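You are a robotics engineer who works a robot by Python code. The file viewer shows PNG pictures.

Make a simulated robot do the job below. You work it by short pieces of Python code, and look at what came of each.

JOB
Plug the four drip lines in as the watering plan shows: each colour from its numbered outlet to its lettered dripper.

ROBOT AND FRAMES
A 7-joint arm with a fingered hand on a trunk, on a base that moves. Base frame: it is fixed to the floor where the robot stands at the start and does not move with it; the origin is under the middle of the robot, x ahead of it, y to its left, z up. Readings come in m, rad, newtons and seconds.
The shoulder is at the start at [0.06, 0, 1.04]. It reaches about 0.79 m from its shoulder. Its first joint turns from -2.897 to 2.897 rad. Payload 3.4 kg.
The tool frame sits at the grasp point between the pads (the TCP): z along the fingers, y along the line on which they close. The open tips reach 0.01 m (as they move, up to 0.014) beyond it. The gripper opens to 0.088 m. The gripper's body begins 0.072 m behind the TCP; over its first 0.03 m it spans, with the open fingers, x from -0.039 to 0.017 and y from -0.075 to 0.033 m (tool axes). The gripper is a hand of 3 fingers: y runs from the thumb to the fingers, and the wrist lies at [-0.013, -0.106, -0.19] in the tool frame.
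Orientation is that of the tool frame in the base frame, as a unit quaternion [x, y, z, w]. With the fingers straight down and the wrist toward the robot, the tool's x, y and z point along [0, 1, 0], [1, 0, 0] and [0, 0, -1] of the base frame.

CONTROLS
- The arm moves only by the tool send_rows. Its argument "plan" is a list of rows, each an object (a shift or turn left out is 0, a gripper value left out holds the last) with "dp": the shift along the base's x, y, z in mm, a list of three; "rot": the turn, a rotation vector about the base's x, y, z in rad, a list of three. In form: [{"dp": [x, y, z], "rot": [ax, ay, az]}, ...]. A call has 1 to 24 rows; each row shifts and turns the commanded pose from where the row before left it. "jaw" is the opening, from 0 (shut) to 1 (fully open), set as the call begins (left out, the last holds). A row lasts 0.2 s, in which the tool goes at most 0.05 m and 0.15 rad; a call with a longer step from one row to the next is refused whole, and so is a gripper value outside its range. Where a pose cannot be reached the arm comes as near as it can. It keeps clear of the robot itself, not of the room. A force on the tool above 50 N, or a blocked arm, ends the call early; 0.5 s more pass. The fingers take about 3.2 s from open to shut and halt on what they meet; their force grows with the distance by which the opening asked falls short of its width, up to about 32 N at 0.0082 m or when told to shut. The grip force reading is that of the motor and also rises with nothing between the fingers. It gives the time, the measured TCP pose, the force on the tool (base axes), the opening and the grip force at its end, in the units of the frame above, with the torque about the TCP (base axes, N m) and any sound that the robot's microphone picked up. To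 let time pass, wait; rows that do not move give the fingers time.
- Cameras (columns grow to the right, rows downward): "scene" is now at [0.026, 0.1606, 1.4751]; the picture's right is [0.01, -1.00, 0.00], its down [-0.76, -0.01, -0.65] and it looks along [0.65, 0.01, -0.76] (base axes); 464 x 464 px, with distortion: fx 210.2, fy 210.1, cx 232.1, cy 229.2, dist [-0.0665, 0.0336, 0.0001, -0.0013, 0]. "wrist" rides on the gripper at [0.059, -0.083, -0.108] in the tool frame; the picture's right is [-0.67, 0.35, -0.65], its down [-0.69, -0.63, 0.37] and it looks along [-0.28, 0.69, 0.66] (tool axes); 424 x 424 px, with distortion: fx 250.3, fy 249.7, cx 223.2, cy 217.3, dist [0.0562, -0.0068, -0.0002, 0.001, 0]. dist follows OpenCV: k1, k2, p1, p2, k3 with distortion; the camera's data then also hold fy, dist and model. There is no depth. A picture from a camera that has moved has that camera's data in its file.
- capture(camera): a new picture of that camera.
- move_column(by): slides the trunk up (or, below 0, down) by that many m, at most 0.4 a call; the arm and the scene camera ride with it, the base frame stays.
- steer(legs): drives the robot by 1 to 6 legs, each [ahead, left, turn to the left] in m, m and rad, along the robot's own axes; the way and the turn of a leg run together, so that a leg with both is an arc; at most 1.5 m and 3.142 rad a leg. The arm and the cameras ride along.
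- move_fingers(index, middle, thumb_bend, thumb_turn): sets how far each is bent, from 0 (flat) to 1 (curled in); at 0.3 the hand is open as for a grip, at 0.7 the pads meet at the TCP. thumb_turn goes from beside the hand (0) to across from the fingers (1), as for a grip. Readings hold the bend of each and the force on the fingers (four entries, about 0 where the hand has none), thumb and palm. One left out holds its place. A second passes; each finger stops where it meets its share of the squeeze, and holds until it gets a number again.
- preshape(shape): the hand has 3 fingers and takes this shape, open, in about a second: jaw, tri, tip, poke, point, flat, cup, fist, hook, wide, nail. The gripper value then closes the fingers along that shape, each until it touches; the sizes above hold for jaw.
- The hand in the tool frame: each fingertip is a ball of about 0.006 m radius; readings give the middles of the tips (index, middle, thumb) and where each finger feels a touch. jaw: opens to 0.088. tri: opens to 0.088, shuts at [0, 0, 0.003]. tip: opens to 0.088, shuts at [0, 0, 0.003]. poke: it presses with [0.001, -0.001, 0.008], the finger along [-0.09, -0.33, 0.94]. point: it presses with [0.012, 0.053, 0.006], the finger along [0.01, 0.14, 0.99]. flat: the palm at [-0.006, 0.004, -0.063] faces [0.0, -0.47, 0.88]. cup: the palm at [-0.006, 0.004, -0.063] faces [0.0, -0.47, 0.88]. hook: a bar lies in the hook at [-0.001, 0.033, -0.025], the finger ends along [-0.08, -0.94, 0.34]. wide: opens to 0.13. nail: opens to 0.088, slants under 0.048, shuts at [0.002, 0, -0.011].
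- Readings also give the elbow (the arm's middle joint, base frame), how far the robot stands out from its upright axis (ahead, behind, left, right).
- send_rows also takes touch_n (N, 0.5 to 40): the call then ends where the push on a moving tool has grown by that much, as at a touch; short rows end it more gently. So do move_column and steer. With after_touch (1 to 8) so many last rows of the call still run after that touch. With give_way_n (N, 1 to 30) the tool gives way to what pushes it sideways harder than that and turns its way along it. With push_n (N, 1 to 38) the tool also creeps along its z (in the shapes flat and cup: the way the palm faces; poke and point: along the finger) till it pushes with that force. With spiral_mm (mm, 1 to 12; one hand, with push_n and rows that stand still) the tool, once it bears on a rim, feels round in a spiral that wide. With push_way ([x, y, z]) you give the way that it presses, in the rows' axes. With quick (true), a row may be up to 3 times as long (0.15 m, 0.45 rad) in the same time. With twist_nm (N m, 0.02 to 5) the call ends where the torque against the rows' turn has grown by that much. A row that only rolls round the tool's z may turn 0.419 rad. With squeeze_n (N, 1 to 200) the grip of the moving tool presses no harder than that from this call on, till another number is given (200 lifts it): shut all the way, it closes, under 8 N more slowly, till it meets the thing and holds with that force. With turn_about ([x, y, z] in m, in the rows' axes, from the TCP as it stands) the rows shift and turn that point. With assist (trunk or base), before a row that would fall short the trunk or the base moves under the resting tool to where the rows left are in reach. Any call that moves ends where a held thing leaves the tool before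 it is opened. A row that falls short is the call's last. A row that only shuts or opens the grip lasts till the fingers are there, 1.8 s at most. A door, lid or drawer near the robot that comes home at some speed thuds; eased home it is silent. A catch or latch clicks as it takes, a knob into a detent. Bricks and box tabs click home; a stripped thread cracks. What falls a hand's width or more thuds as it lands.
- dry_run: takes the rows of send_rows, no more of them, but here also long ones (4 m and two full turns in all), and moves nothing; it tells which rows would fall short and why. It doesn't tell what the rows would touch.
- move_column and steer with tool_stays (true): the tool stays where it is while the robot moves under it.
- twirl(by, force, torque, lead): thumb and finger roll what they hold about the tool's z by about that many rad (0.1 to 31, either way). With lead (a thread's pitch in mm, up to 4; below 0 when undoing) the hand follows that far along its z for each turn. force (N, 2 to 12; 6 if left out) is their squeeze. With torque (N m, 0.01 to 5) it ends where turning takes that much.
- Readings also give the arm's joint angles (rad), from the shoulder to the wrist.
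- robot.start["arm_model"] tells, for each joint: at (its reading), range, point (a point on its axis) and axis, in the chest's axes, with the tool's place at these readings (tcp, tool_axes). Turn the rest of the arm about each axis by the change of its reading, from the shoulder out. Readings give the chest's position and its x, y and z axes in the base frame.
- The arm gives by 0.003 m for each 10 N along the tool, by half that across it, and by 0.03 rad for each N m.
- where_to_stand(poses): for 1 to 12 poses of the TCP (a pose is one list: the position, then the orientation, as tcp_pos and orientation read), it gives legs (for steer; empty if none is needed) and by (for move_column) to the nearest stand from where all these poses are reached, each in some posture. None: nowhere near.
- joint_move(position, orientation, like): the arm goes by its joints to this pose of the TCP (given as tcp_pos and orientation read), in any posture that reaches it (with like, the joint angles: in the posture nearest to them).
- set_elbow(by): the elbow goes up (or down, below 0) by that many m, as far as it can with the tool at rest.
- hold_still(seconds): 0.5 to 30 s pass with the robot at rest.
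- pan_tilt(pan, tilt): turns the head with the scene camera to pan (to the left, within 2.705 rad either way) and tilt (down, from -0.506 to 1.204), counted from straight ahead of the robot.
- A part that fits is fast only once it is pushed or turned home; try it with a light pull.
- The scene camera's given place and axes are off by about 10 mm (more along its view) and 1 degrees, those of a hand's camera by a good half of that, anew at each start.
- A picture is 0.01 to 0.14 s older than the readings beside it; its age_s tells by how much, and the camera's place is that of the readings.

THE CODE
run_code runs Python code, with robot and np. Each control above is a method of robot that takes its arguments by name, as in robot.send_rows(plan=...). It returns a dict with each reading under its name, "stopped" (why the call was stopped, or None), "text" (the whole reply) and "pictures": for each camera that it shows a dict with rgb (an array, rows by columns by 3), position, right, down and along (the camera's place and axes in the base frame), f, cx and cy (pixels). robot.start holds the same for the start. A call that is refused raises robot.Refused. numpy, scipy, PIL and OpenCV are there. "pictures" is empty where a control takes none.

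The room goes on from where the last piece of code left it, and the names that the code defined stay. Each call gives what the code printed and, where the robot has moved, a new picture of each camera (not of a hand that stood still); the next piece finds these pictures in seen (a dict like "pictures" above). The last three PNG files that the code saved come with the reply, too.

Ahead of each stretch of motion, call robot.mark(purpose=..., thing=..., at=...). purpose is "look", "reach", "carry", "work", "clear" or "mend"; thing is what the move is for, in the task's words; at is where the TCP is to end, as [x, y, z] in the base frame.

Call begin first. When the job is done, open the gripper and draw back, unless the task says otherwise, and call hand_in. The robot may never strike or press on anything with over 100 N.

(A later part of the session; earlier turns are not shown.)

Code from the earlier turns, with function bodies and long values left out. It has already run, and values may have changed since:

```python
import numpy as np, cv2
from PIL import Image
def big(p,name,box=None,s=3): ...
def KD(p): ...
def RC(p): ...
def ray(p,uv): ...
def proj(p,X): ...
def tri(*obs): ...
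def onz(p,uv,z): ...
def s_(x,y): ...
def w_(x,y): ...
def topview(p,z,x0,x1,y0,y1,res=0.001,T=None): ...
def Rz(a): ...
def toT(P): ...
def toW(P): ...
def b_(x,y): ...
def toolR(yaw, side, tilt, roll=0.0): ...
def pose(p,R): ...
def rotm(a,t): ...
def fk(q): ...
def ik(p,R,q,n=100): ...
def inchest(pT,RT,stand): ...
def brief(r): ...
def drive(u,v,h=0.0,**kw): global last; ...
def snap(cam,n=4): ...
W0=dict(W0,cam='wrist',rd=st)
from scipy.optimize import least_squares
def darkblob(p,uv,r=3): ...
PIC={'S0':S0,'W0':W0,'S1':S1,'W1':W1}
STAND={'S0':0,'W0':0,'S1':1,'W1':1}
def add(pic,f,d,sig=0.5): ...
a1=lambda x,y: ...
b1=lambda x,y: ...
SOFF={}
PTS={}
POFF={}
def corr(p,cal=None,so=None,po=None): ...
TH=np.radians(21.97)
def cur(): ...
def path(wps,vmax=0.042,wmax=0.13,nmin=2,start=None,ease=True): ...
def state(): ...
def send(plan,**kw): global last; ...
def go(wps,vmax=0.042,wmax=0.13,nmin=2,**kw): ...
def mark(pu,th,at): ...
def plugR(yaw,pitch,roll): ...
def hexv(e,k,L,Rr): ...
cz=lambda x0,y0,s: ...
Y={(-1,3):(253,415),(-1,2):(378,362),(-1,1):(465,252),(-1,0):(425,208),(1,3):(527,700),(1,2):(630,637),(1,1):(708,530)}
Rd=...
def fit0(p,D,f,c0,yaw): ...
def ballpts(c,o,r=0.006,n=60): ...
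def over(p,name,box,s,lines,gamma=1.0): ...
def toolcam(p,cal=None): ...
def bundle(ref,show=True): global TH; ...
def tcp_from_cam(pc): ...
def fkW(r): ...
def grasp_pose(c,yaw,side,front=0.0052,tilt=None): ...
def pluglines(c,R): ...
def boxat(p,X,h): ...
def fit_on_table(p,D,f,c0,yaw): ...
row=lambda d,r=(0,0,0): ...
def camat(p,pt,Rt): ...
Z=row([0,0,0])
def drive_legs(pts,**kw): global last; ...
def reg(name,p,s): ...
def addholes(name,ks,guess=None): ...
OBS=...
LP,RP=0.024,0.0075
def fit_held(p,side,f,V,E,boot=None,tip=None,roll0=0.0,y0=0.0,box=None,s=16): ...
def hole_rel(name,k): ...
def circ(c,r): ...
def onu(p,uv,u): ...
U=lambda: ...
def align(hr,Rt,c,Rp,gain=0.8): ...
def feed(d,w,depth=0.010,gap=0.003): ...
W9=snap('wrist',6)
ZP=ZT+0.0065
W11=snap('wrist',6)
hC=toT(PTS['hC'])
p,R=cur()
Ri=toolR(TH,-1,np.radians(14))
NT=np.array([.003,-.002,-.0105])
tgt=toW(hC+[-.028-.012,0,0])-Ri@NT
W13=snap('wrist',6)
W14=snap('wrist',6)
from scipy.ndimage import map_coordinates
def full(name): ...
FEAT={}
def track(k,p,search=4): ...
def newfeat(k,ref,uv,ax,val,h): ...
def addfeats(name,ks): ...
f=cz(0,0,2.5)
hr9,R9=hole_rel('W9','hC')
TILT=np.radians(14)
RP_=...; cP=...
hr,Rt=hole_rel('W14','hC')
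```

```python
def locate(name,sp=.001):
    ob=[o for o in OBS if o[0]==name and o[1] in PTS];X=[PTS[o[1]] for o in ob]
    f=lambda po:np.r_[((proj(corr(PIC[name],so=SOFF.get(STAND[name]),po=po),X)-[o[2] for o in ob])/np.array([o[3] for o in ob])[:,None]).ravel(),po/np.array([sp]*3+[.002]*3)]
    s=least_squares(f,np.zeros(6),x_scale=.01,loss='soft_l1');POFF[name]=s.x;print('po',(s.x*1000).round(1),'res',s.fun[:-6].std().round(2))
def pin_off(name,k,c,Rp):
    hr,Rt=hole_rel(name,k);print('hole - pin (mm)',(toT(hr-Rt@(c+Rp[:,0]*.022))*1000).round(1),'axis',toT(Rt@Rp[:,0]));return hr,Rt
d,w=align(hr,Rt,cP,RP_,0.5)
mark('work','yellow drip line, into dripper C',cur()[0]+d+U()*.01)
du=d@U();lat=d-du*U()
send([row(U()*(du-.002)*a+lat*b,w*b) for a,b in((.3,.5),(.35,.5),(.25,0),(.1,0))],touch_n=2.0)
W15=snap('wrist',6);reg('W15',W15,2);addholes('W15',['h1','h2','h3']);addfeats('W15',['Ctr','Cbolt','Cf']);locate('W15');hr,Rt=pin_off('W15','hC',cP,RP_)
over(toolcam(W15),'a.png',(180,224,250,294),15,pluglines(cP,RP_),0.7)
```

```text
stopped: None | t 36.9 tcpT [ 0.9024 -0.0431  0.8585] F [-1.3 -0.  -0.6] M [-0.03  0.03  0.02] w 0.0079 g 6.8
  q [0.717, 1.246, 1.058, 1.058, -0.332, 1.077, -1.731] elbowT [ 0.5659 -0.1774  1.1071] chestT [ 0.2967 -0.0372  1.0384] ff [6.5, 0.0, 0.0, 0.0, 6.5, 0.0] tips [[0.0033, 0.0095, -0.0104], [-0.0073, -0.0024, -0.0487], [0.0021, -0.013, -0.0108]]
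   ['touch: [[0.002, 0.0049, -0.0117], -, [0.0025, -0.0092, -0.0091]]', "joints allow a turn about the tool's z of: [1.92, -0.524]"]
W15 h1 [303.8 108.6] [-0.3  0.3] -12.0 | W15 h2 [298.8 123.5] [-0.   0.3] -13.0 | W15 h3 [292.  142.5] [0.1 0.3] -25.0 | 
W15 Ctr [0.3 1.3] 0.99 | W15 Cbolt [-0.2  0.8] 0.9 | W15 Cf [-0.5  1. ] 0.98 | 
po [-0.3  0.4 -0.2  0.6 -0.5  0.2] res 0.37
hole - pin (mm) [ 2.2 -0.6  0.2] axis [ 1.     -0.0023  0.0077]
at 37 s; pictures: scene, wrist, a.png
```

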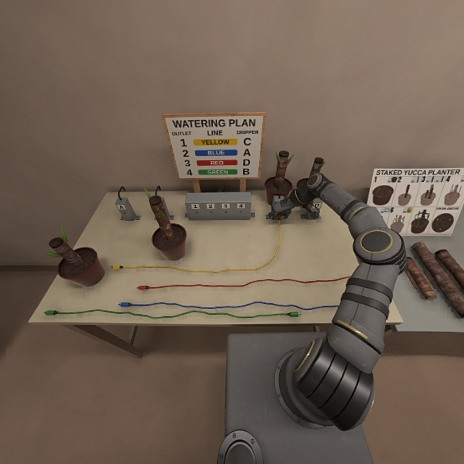

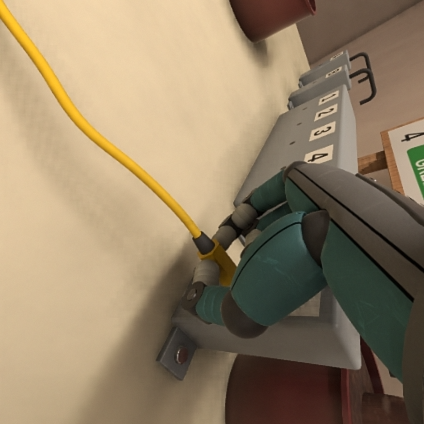

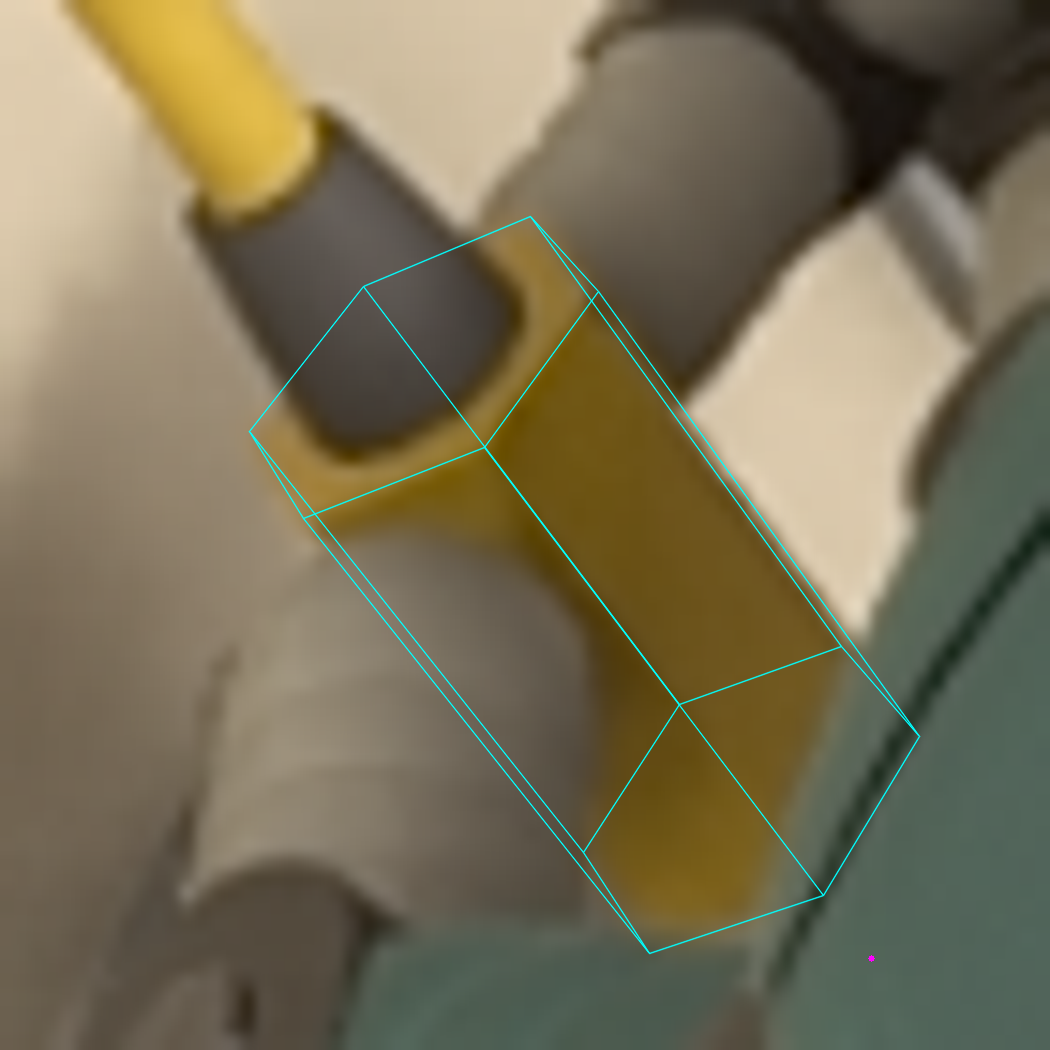

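```python
send([row(toW([.0006,-.0002 if i<3 else 0,0])) for i in range(18)],touch_n=2.0)
W16=snap('wrist',6);reg('W16',W16,2);addholes('W16',['h1','h2','h3']);addfeats('W16',['Ctr','Cbolt','Cf']);locate('W16');hr,Rt=pin_off('W16','hC',cP,RP_)
over(toolcam(W16),'a.png',(180,224,250,294),15,pluglines(cP,RP_),0.7)
```

```text
stopped: stopped in row 10: the force on the tool changed by as much as was asked; the commanded pose now lies on the row's line, as far along as the tool got | t 39.5 tcpT [ 0.9078 -0.044   0.8575] F [-1.1  0.4  0.1] M [0.02 0.02 0.  ] w 0.0074 g 8.5
  q [0.7, 1.258, 1.054, 1.021, -0.332, 1.091, -1.737] elbowT [ 0.569  -0.1754  1.1065] chestT [ 0.2965 -0.0373  1.0384] ff [8.0, 0.0, 0.1, 0.1, 8.2, 0.0] tips [[0.0037, 0.0087, -0.0113], [-0.0073, -0.0024, -0.0487], [0.0021, -0.013, -0.0108]]
   ['touch: [[0.0019, 0.005, -0.0112], -, [0.0021, -0.0087, -0.0105]]', "joints allow a turn about the tool's z of: [1.92, -0.349]", "stopped in row 10: the force on the tool changed by as much as was asked; the commanded pose now lies on the row's line, as far along as the tool got"]
W16 h1 [302.4 105.9] [0.3 0.3] -11.0 | W16 h2 [297.6 120.2] [ 0.9 -0.1] -14.0 | W16 h3 [289.9 139.3] [0.5 0.1] -21.0 | 
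W16 Ctr [2.4 0.4] 0.98 | W16 Cbolt [ 0.8 -0.5] 0.88 | W16 Cf [ 0.7 -0.1] 0.98 | 
po [-0.2 -0.3 -1.1  1.3 -2.5  1. ] res 0.95
hole - pin (mm) [-1.7  0.6 -0.2] axis [ 0.9999 -0.0038  0.0101]
at 39 s; pictures: scene, wrist, a.png
```

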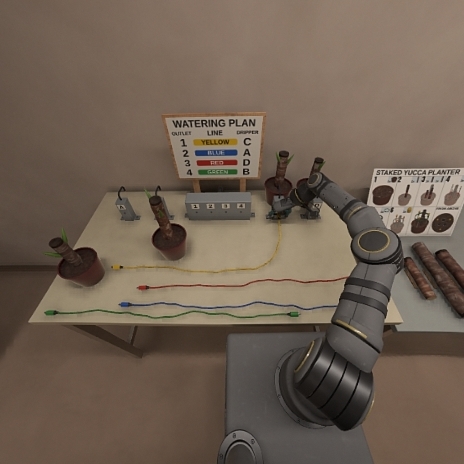

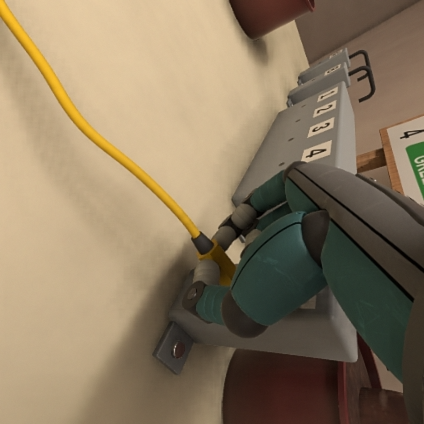

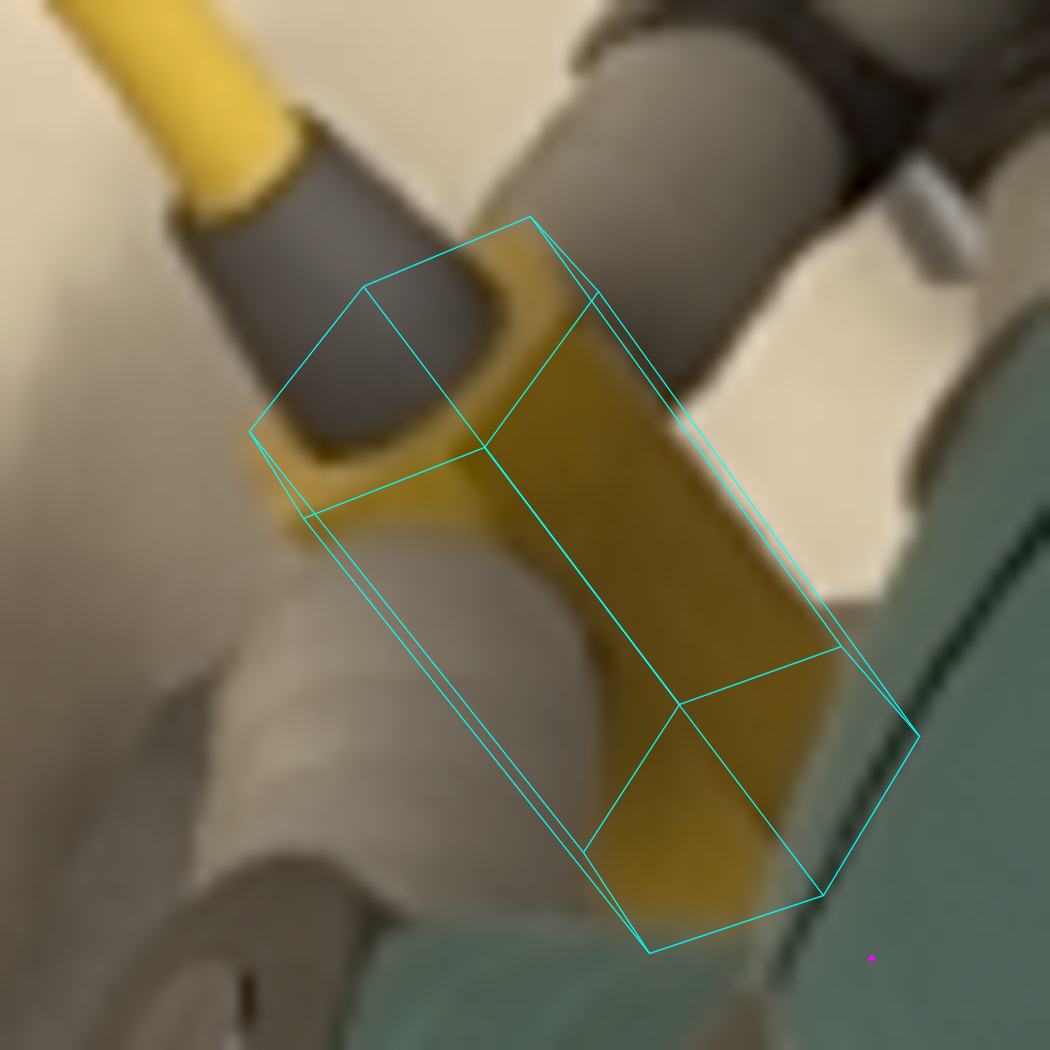

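```python
def sideview(p,c,R,s=0.00004,gamma=1):
    a=R[:,0];v=c-p['position'];b=np.cross(v,a);b/=np.linalg.norm(b)
    A,B=np.meshgrid(np.arange(.006,.030,s),np.arange(-.007,.007,s))
    uv=proj(p,c+A.reshape(-1,1)*a+B.reshape(-1,1)*b).reshape(A.shape+(2,)).astype(np.float32)
    im=cv2.remap(np.asarray(p['rgb'],np.float32),uv[...,0],uv[...,1],cv2.INTER_CUBIC);lo,hi=np.percentile(im[:,250:],[0.5,99]);im=(np.clip((im-lo)/(hi-lo),0,1)**gamma*255).astype(np.uint8)
    for l in range(12,26,2): cv2.line(im,(int((l/1000-.006)/s),0),(int((l/1000-.006)/s),40 if l%10 else 80),(0,255,255),1)
    for l in (-.003,0,.003): cv2.line(im,(540,int((l+.007)/s)),(600,int((l+.007)/s)),(0,255,255),1)
    cv2.putText(im,'%.0f'%np.degrees(np.arccos((v+a*.02)@a/np.linalg.norm(v+a*.02))),(520,30),0,1,(255,0,0),2)
    return im
ims=[]
p=full('W2');c,yw=fit_on_table(p,Y,cz(95,245,12),PTS['yR'],TH-1.57);ims.append(sideview(p,c,plugR(yw,0,0)))
c,yw=fit_on_table(p,Rd,cz(120,355,12),PTS['rR'],TH-1.57);ims.append(sideview(p,c,plugR(yw,0,0)))
p=full('W9');D={(-1,3):(222,441),(-1,2):(345,383),(-1,1):(437,272),(1,3):(497,775),(1,2):(605,705),(1,1):(700,597)}
c,yw=fit_on_table(p,D,cz(110,250,12),np.r_[cur()[0][:2],ZP],TH);ims.append(sideview(p,c,plugR(yw,0,0)))
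p=full('W10');D={(-1,3):(161,517),(-1,2):(210,494),(-1,1):(244,449),(1,3):(280,641),(1,2):(322,613),(1,1):(348,571)}
c,yw=fit_on_table(p,D,cz(120,160,5),np.r_[cur()[0][:2],ZP],TH);ims.append(sideview(p,c,plugR(yw,0,0)))
Image.fromarray(np.vstack([np.hstack(ims[:2]),np.hstack(ims[2:])])).save('a.png')
big(W0,'b.png',(35,5,115,90),12)
```

```text
plugT [ 0.6952 -0.251   0.8278] yaw -90.1 scale 0.987 rms 0.28
plugT [ 0.6573 -0.3184  0.8279] yaw -87.3 scale 0.988 rms 0.22
plugT [ 0.9052 -0.0609  0.8278] yaw -8.9 scale 1.002 rms 0.36
plugT [ 0.9046 -0.0597  0.8278] yaw -8.4 scale 1.022 rms 0.45
at 39 s; pictures: a.png, b.png
```

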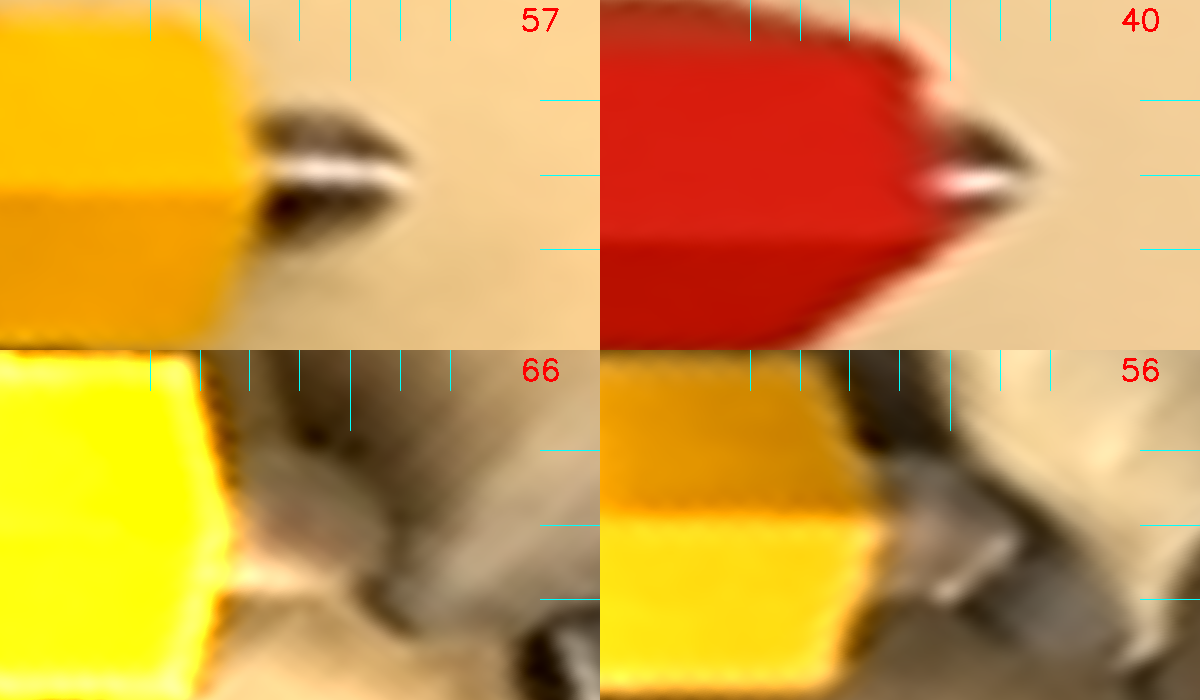

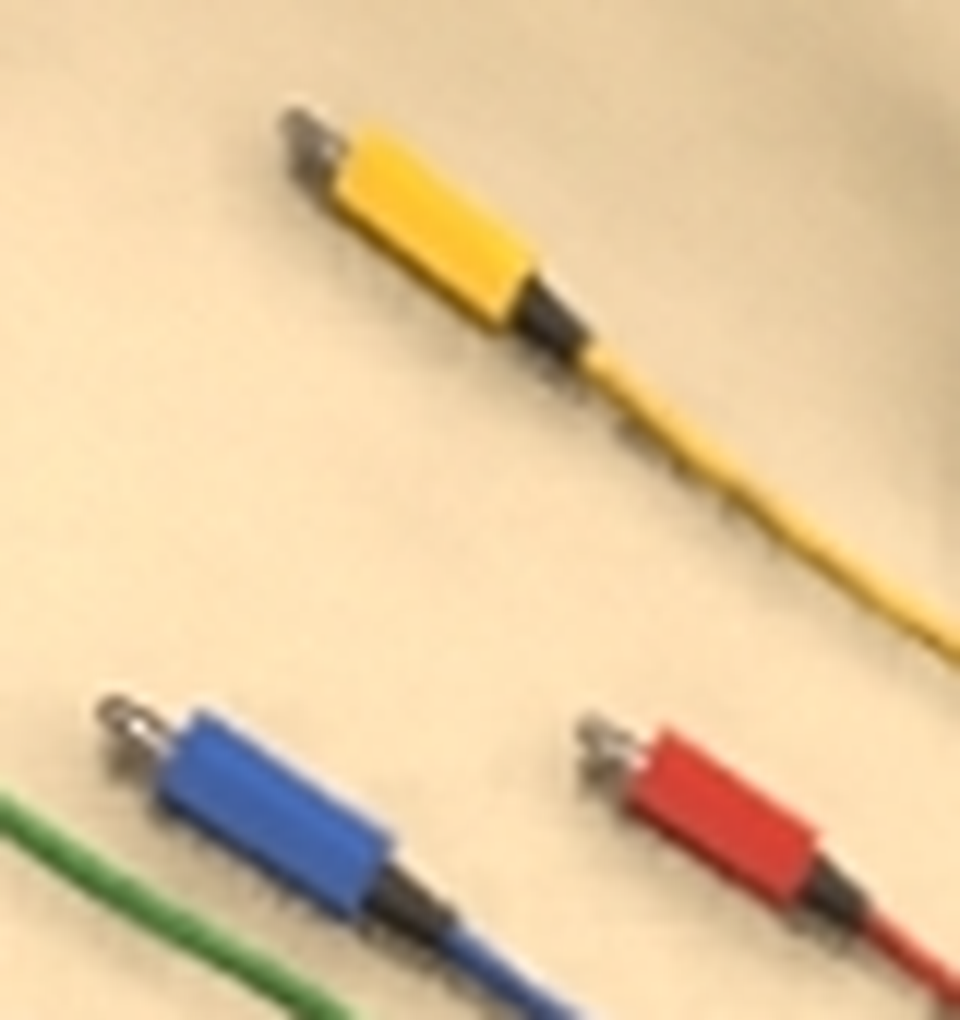

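```python
send([row(toW([.0002,.0002,.00015]))]*2+[row(toW([.0006,0,0]))]*14,touch_n=4.0)
W17=snap('wrist',6);reg('W17',W17,2);addholes('W17',['h1','h2','h3']);addfeats('W17',['Cbolt','Cf']);locate('W17');hr,Rt=pin_off('W17','hC',cP,RP_)
over(toolcam(W17),'a.png',(180,224,250,294),15,pluglines(cP,RP_),0.7)
```

```text
stopped: stopped in row 9: the force on the tool changed by as much as was asked; the commanded pose now lies on the row's line, as far along as the tool got | t 41.7 tcpT [ 0.9101 -0.0437  0.8593] F [-1.   0.5  0.2] M [ 0.   -0.02  0.  ] w 0.0074 g 15.7
  q [0.689, 1.264, 1.052, 1.002, -0.332, 1.1, -1.738] elbowT [ 0.5727 -0.176   1.1055] chestT [ 0.2965 -0.0372  1.0384] ff [15.5, 0.0, 0.1, 0.1, 14.9, 0.0] tips [[0.0037, 0.0087, -0.0113], [-0.0073, -0.0024, -0.0487], [0.0028, -0.0123, -0.0111]]
   ['touch: [[0.0011, 0.0049, -0.0108], -, [0.002, -0.0077, -0.0114]]', "joints allow a turn about the tool's z of: [1.92, -0.349]", "stopped in row 9: the force on the tool changed by as much as was asked; the commanded pose now lies on the row's line, as far along as the tool got"]
W17 h1 [301.9 104.8] [-1.4  0.3] -11.0 | W17 h2 [296.6 119.2] [-1.2  0.1] -13.0 | W17 h3 [289.4 137.9] [-1.1  0.1] -23.0 | 
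W17 Cbolt [-1.2 -1.7] 0.91 | W17 Cf [-1.6 -0.5] 0.97 | 
po [ 0.4 -0.2  0.9  1.7  0.  -0.1] res 1.36
hole - pin (mm) [-3.7  0.6 -0.9] axis [ 1.     -0.0028  0.0081]
at 42 s; pictures: scene, wrist, a.png
```

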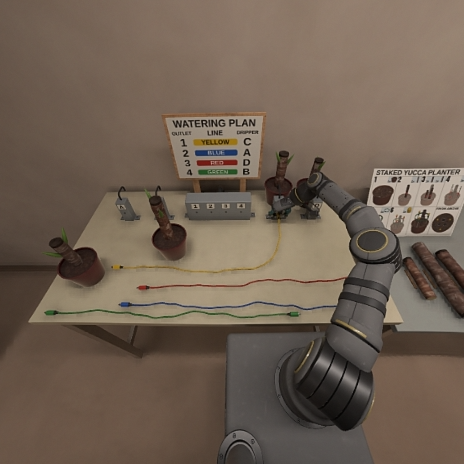

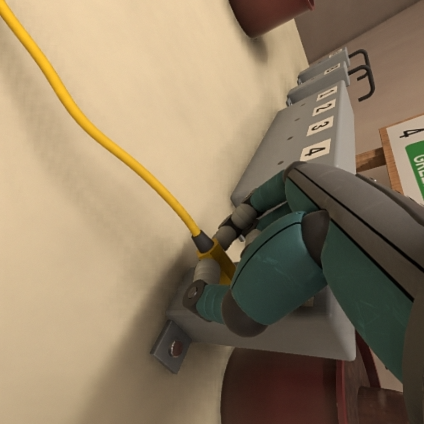

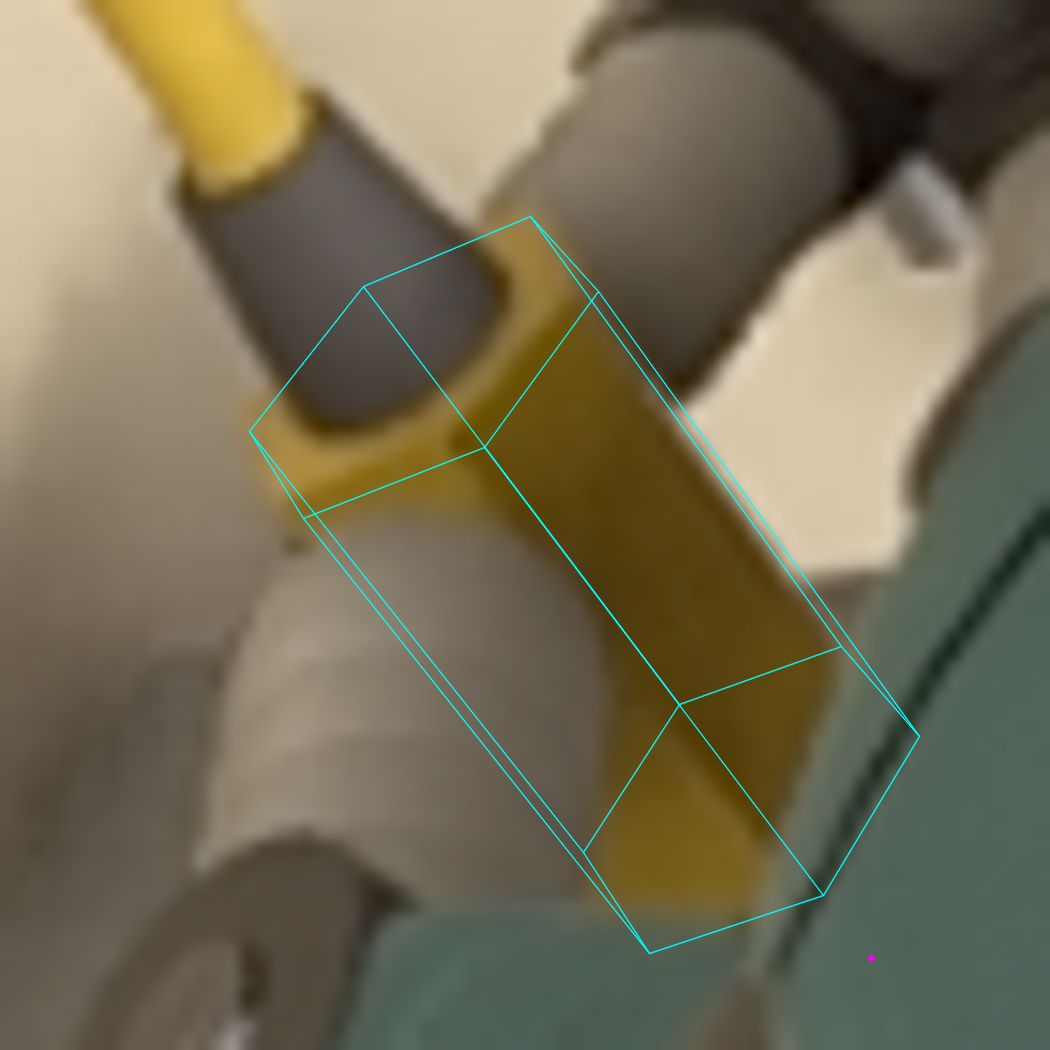

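```python
send([row(toW([.0007,0,-.0001 if i<3 else 0])) for i in range(16)],touch_n=10.0)
W18=snap('wrist',6);reg('W18',W18,2);addholes('W18',['h1','h2','h3']);addfeats('W18',['Cbolt','Cf']);locate('W18');hr,Rt=pin_off('W18','hC',cP,RP_)
over(toolcam(W18),'a.png',(180,224,250,294),15,pluglines(cP,RP_),0.7)
```

```text
stopped: stopped in row 11: the force on the tool changed by as much as was asked; the commanded pose now lies on the row's line, as far along as the tool got | t 44.5 tcpT [ 0.9125 -0.0444  0.8596] F [-4.7  0.9  0.3] M [-0.01 -0.07  0.01] w 0.0079 g 16.0
  q [0.668, 1.274, 1.049, 0.963, -0.332, 1.115, -1.742] elbowT [ 0.5757 -0.1669  1.0997] chestT [ 0.2961 -0.0371  1.0384] ff [16.2, 0.1, 0.1, 0.0, 15.0, 0.0] tips [[0.0037, 0.0087, -0.0113], [-0.0073, -0.0024, -0.0487], [0.0028, -0.0122, -0.0126]]
   ['touch: [[0.001, 0.0053, -0.0092], -, [0.0037, -0.008, -0.0108]]', "joints allow a turn about the tool's z of: [1.92, -0.349]", "stopped in row 11: the force on the tool changed by as much as was asked; the commanded pose now lies on the row's line, as far along as the tool got"]
W18 h1 [301.6 102.5] [ 0.1 -0.3] -8.0 | W18 h2 [295.6 117.2] [-0.1 -0.1] -12.0 | W18 h3 [288.5 135.3] [ 0.3 -0.4] -18.0 | 
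W18 Cbolt [ 0.1 -0.4] 0.86 | W18 Cf [ 0.2 -0.2] 0.98 | 
po [ 0.1 -0.1 -0.2 -0.1 -0.2 -0.4] res 0.54
hole - pin (mm) [-7.4 -0.  -1.1] axis [ 1.     -0.0015  0.007 ]
at 44 s; pictures: scene, wrist, a.png
```

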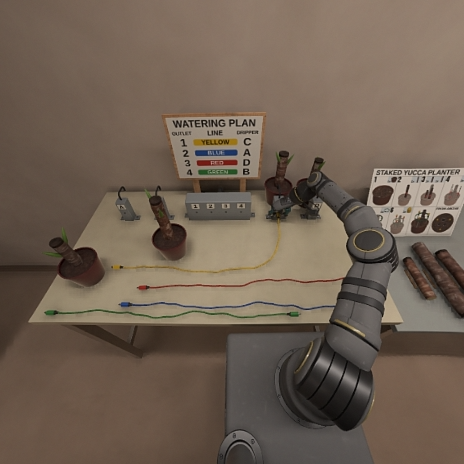

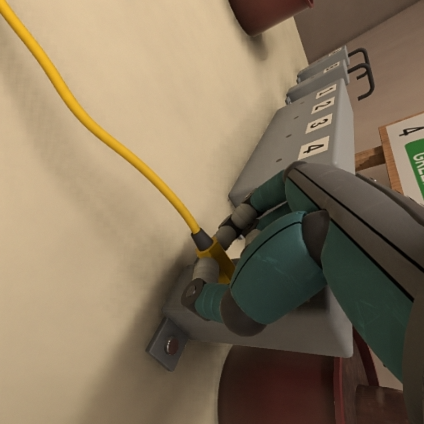

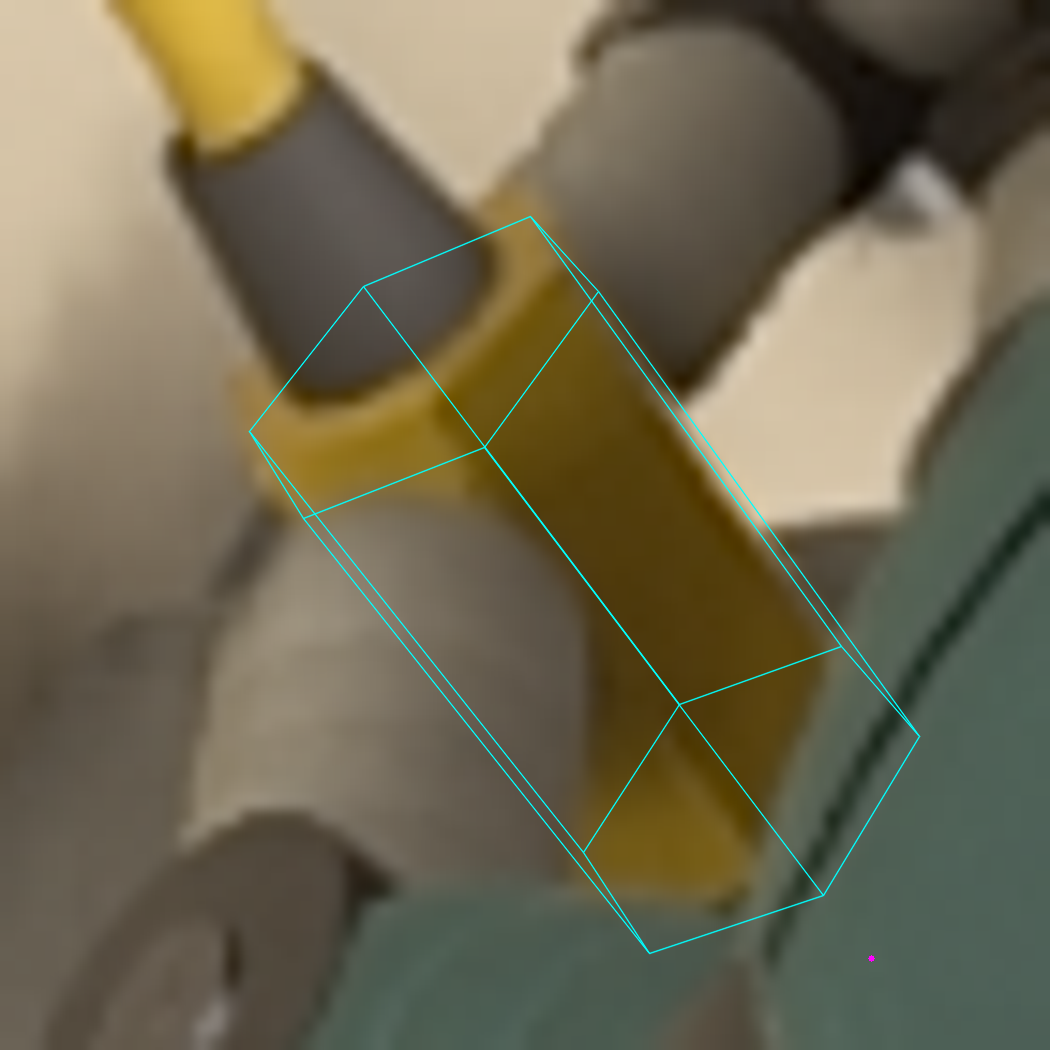

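```python
import inspect
def fit_held(p,side,f,V,E,boot=None,tip=None,roll0=0.0,y0=0.0,box=None,s=16,sy=.03,name='b.png'):
    t=toolcam(p);B=toolR(0,side,TILT).T
    def un(x): return x[:3],B@plugR(*x[3:6])
    def res(x):
        c,R=un(x);r=[]
        if V: r.append((proj(t,[c+R@hexv(e,k,LP,RP) for e,k in V])-[f(*v) for v in V.values()]).ravel()/.5)
        for k,uv in E:
            a,b=proj(t,[c+R@hexv(e,k,LP,RP) for e in(-1,1)]);d=(b-a)/np.linalg.norm(b-a);w=np.array(f(*uv))-a;r.append([(d[0]*w[1]-d[1]*w[0])/.3])
        if boot: r.append((proj(t,c-R[:,0]*.0226)[0]-f(*boot))/.35)
        if tip: r.append((proj(t,c+R[:,0]*.0215)[0]-f(*tip))/.5)
        r.append([(c[1]-y0)/.0003,x[3]/sy]);return np.concatenate(r)
    sol=least_squares(res,[side*.003,0,-.01,0,0,roll0],x_scale=[.01]*3+[1]*3,loss='soft_l1');c,R=un(sol.x)
    print('held: c',(c*1000).round(1),'yaw,pitch,roll',np.degrees(sol.x[3:]).round(1),'res',sol.fun.round(1))
    if box: over(t,name,box,s,pluglines(c,R)+[np.array([c-R[:,0]*.0226])],0.7)
    return c,R
c2,R2=fit_held(W18,-1,cz(180,224,15),{(-1,4):(228,378),(-1,3):(258,482),(-1,2):(425,420),(-1,1):(552,255),(-1,0):(522,172)},[(0,(668,405)),(0,(772,527)),(3,(583,890)),(2,(748,845))],boot=(236,103),y0=-.0016,roll0=.3,box=(180,224,250,294),s=15)
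pin_off('W18','hC',c2,R2)
S18=snap('scene',6);big(S18,'a.png',(250,185,310,245),16)
```

```text
held: c [ -0.8  -1.6 -10.3] yaw,pitch,roll [-1.3 -1.1 20.4] res [-0.2 -0.6 -0.3 -1.5  0.5 -0.3  1.5  1.4 -0.4  0.9  2.2 -1.   0.1  0.2 -1.2  0.5 -0.  -0.8]
hole - pin (mm) [-5.7 -0.2 -0.7] axis [ 0.9999 -0.013   0.0095]
at 44 s; pictures: b.png, a.png
```

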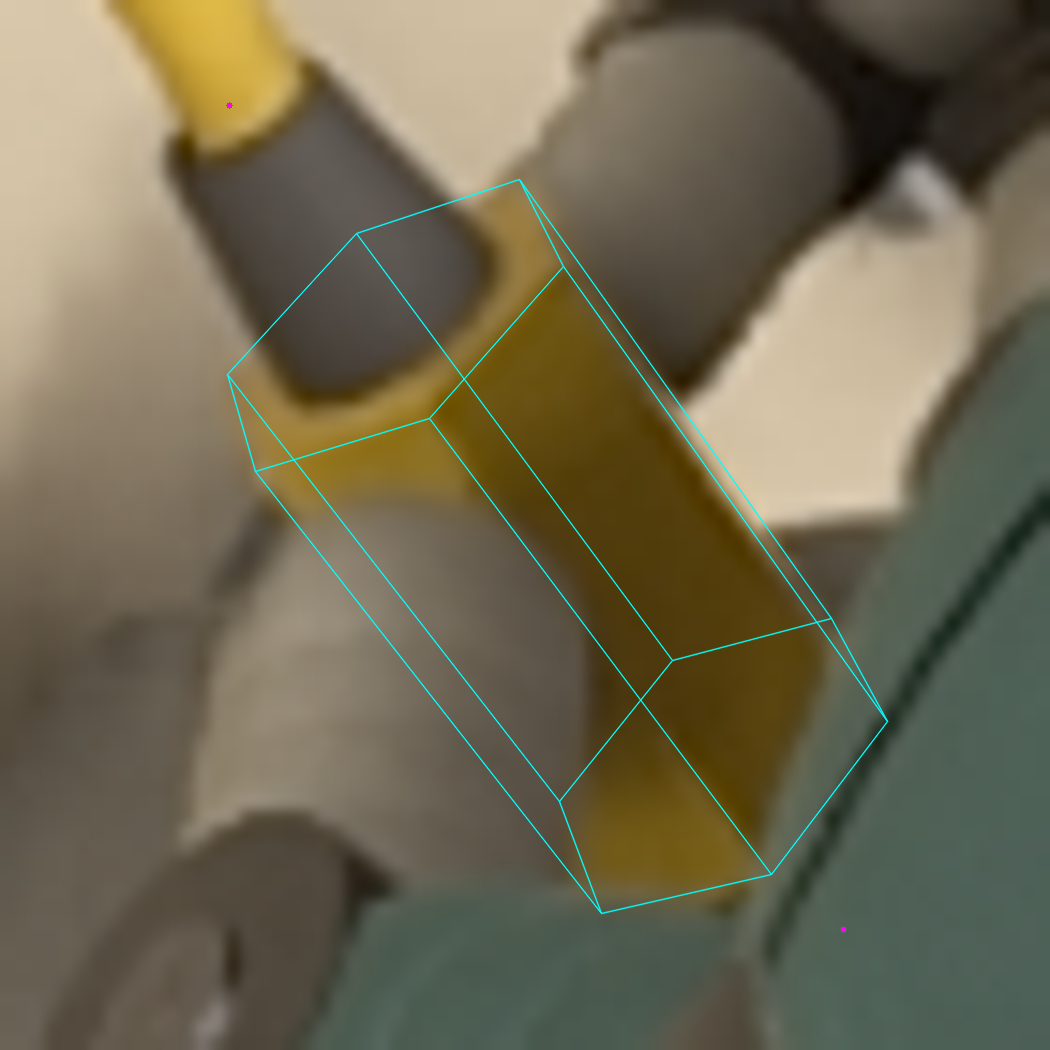

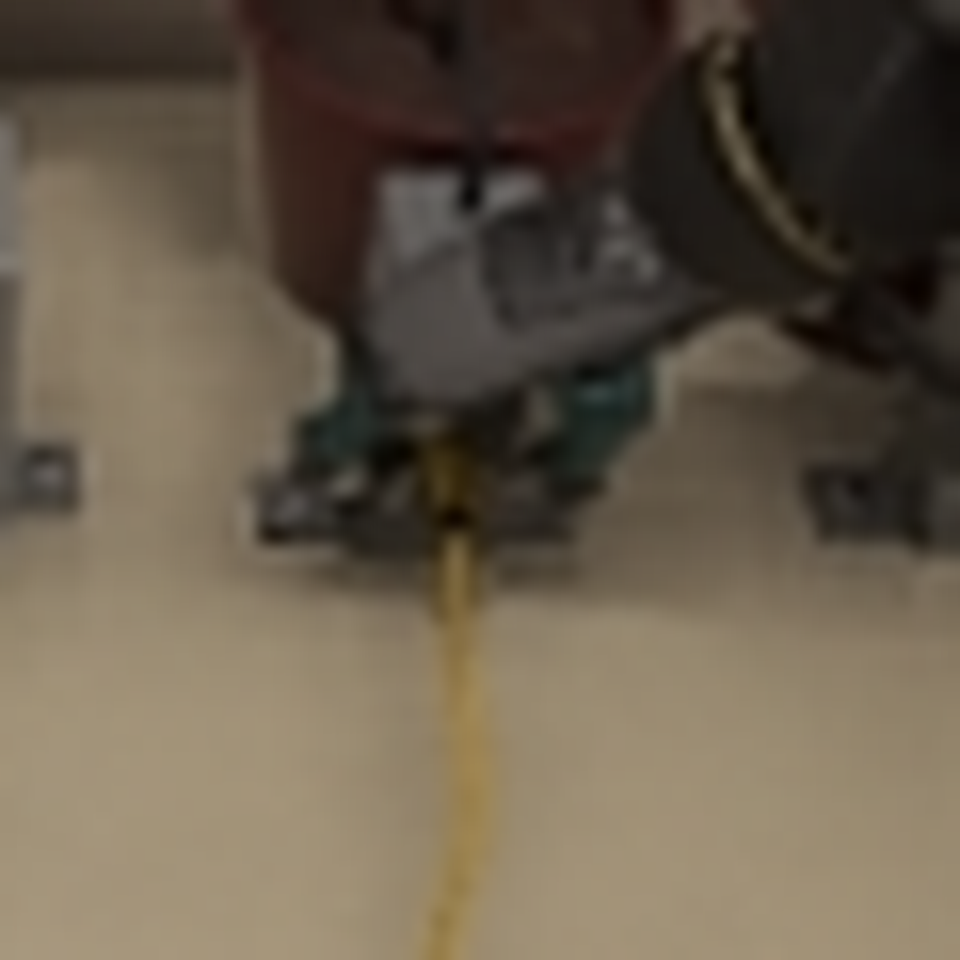

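```python
send([Z]+[row(toW([.0007,0,-.0001 if i<3 else 0])) for i in range(13)],touch_n=14.0,jaw=0.0,squeeze_n=24)
W19=snap('wrist',6);reg('W19',W19,2);addholes('W19',['h1','h2','h3']);addfeats('W19',['Cbolt','Cf']);locate('W19');hr,Rt=pin_off('W19','hC',c2,R2)
over(toolcam(W19),'a.png',(180,224,250,294),15,pluglines(c2,R2),0.7)
```

```text
stopped: None | t 47.6 tcpT [ 0.9168 -0.0445  0.8599] F [-15.6   0.2   0.8] M [-0.03 -0.13  0.03] w 0.0075 g 23.4
  q [0.634, 1.299, 1.042, 0.892, -0.332, 1.148, -1.752] elbowT [ 0.5802 -0.1603  1.0939] chestT [ 0.2947 -0.036   1.0386] ff [22.8, 0.0, 0.0, 0.0, 22.5, 0.1] tips [[0.0037, 0.0087, -0.0113], [-0.0073, -0.0024, -0.0487], [0.0043, -0.011, -0.0122]]
   ['touch: [[0.0017, 0.0053, -0.0087], -, [0.0039, -0.008, -0.0107]]', "joints allow a turn about the tool's z of: [1.92, -0.175]", 'heard: snap']
W19 h1 [300.5  99.9] [-1.5  0.4] -10.0 | W19 h2 [294.5 113.9] [-1.7  0.5] -12.0 | W19 h3 [287.2 131.7] [-1.4  0.4] -17.0 | 
W19 Cbolt [-3.6  0.1] 0.9 | W19 Cf [-3.7  1.4] 0.96 | 
po [ 0.3  1.2  1.5  0.9 -0.7  0.3] res 1.36
hole - pin (mm) [-11.    0.6  -0.3] axis [ 0.9999 -0.0094  0.0096]
at 48 s; pictures: scene, wrist, a.png
```

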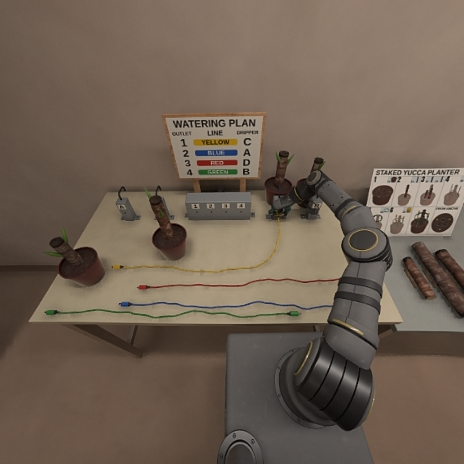

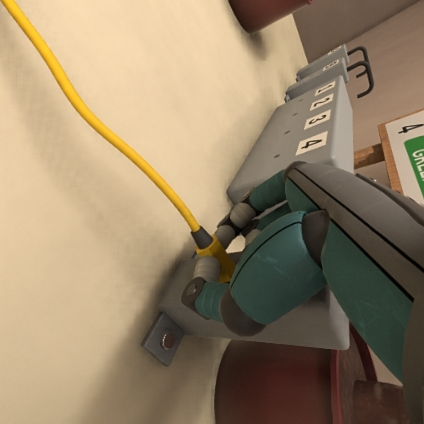

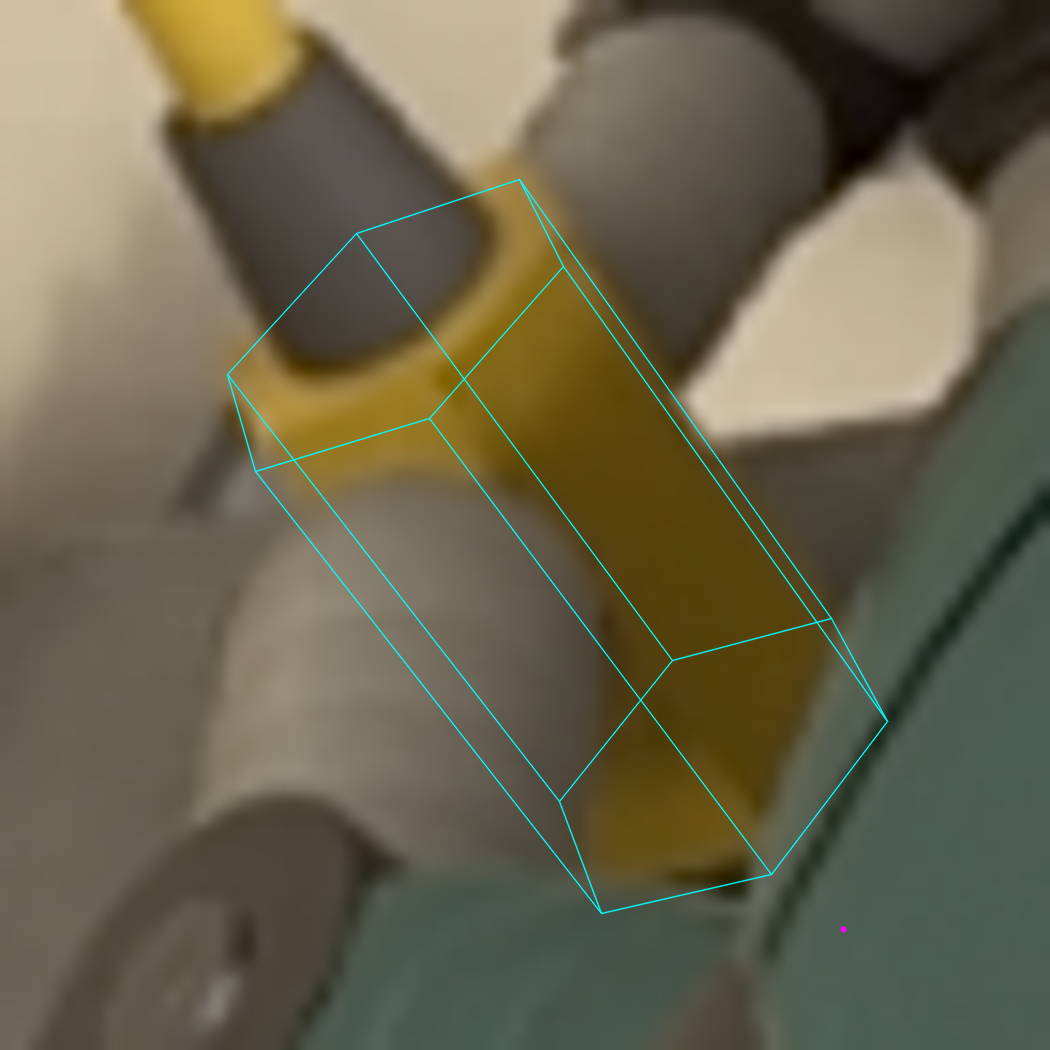

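```python
mark('work','yellow drip line, light pull at dripper C',cur()[0]-U()*.004)
send([row(toW([-.002,0,0]))]*4+[Z]*2)
W20=snap('wrist',4);reg('W20',W20,2);addholes('W20',['h1','h2','h3']);addfeats('W20',['Cbolt','Cf']);locate('W20');hr,Rt=pin_off('W20','hC',c2,R2)
over(toolcam(W20),'a.png',(180,224,250,294),15,pluglines(c2,R2),0.7)
```

```text
stopped: None | t 49.1 tcpT [ 0.9138 -0.0462  0.8595] F [-1.7  1.1  0.7] M [-0.03 -0.02 -0.04] w 0.0075 g 11.1
  q [0.661, 1.278, 1.045, 0.946, -0.33, 1.122, -1.745] elbowT [ 0.5772 -0.1673  1.0975] chestT [ 0.2958 -0.0369  1.0392] ff [11.0, 0.0, 0.0, 0.0, 10.3, 0.0] tips [[0.0028, 0.0077, -0.0102], [-0.0067, -0.0025, -0.0496], [0.0008, -0.0125, -0.0112]]
   ['mean force: [-0.49, 1.1, 0.45]', 'touch: [[0.0017, 0.005, -0.0097], -, [0.0001, -0.0077, -0.0109]]', "joints allow a turn about the tool's z of: [1.92, -0.349]"]
W20 h1 [300.7 100.7] [-0.2 -0.3] -9.0 | W20 h2 [294.6 115. ] [-0.5 -0.2] -12.0 | W20 h3 [288.3 132.8] [ 0.8 -0.6] -19.0 | 
W20 Cbolt [-0.4 -0.5] 0.88 | W20 Cf [-0.6  0.6] 0.98 | 
po [ 0.2  0.3 -0.2  0.6  0.1 -0.5] res 1.52
hole - pin (mm) [-7.8  1.6 -0.7] axis [ 0.9998 -0.0146  0.0106]
at 49 s; pictures: scene, wrist, a.png
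```

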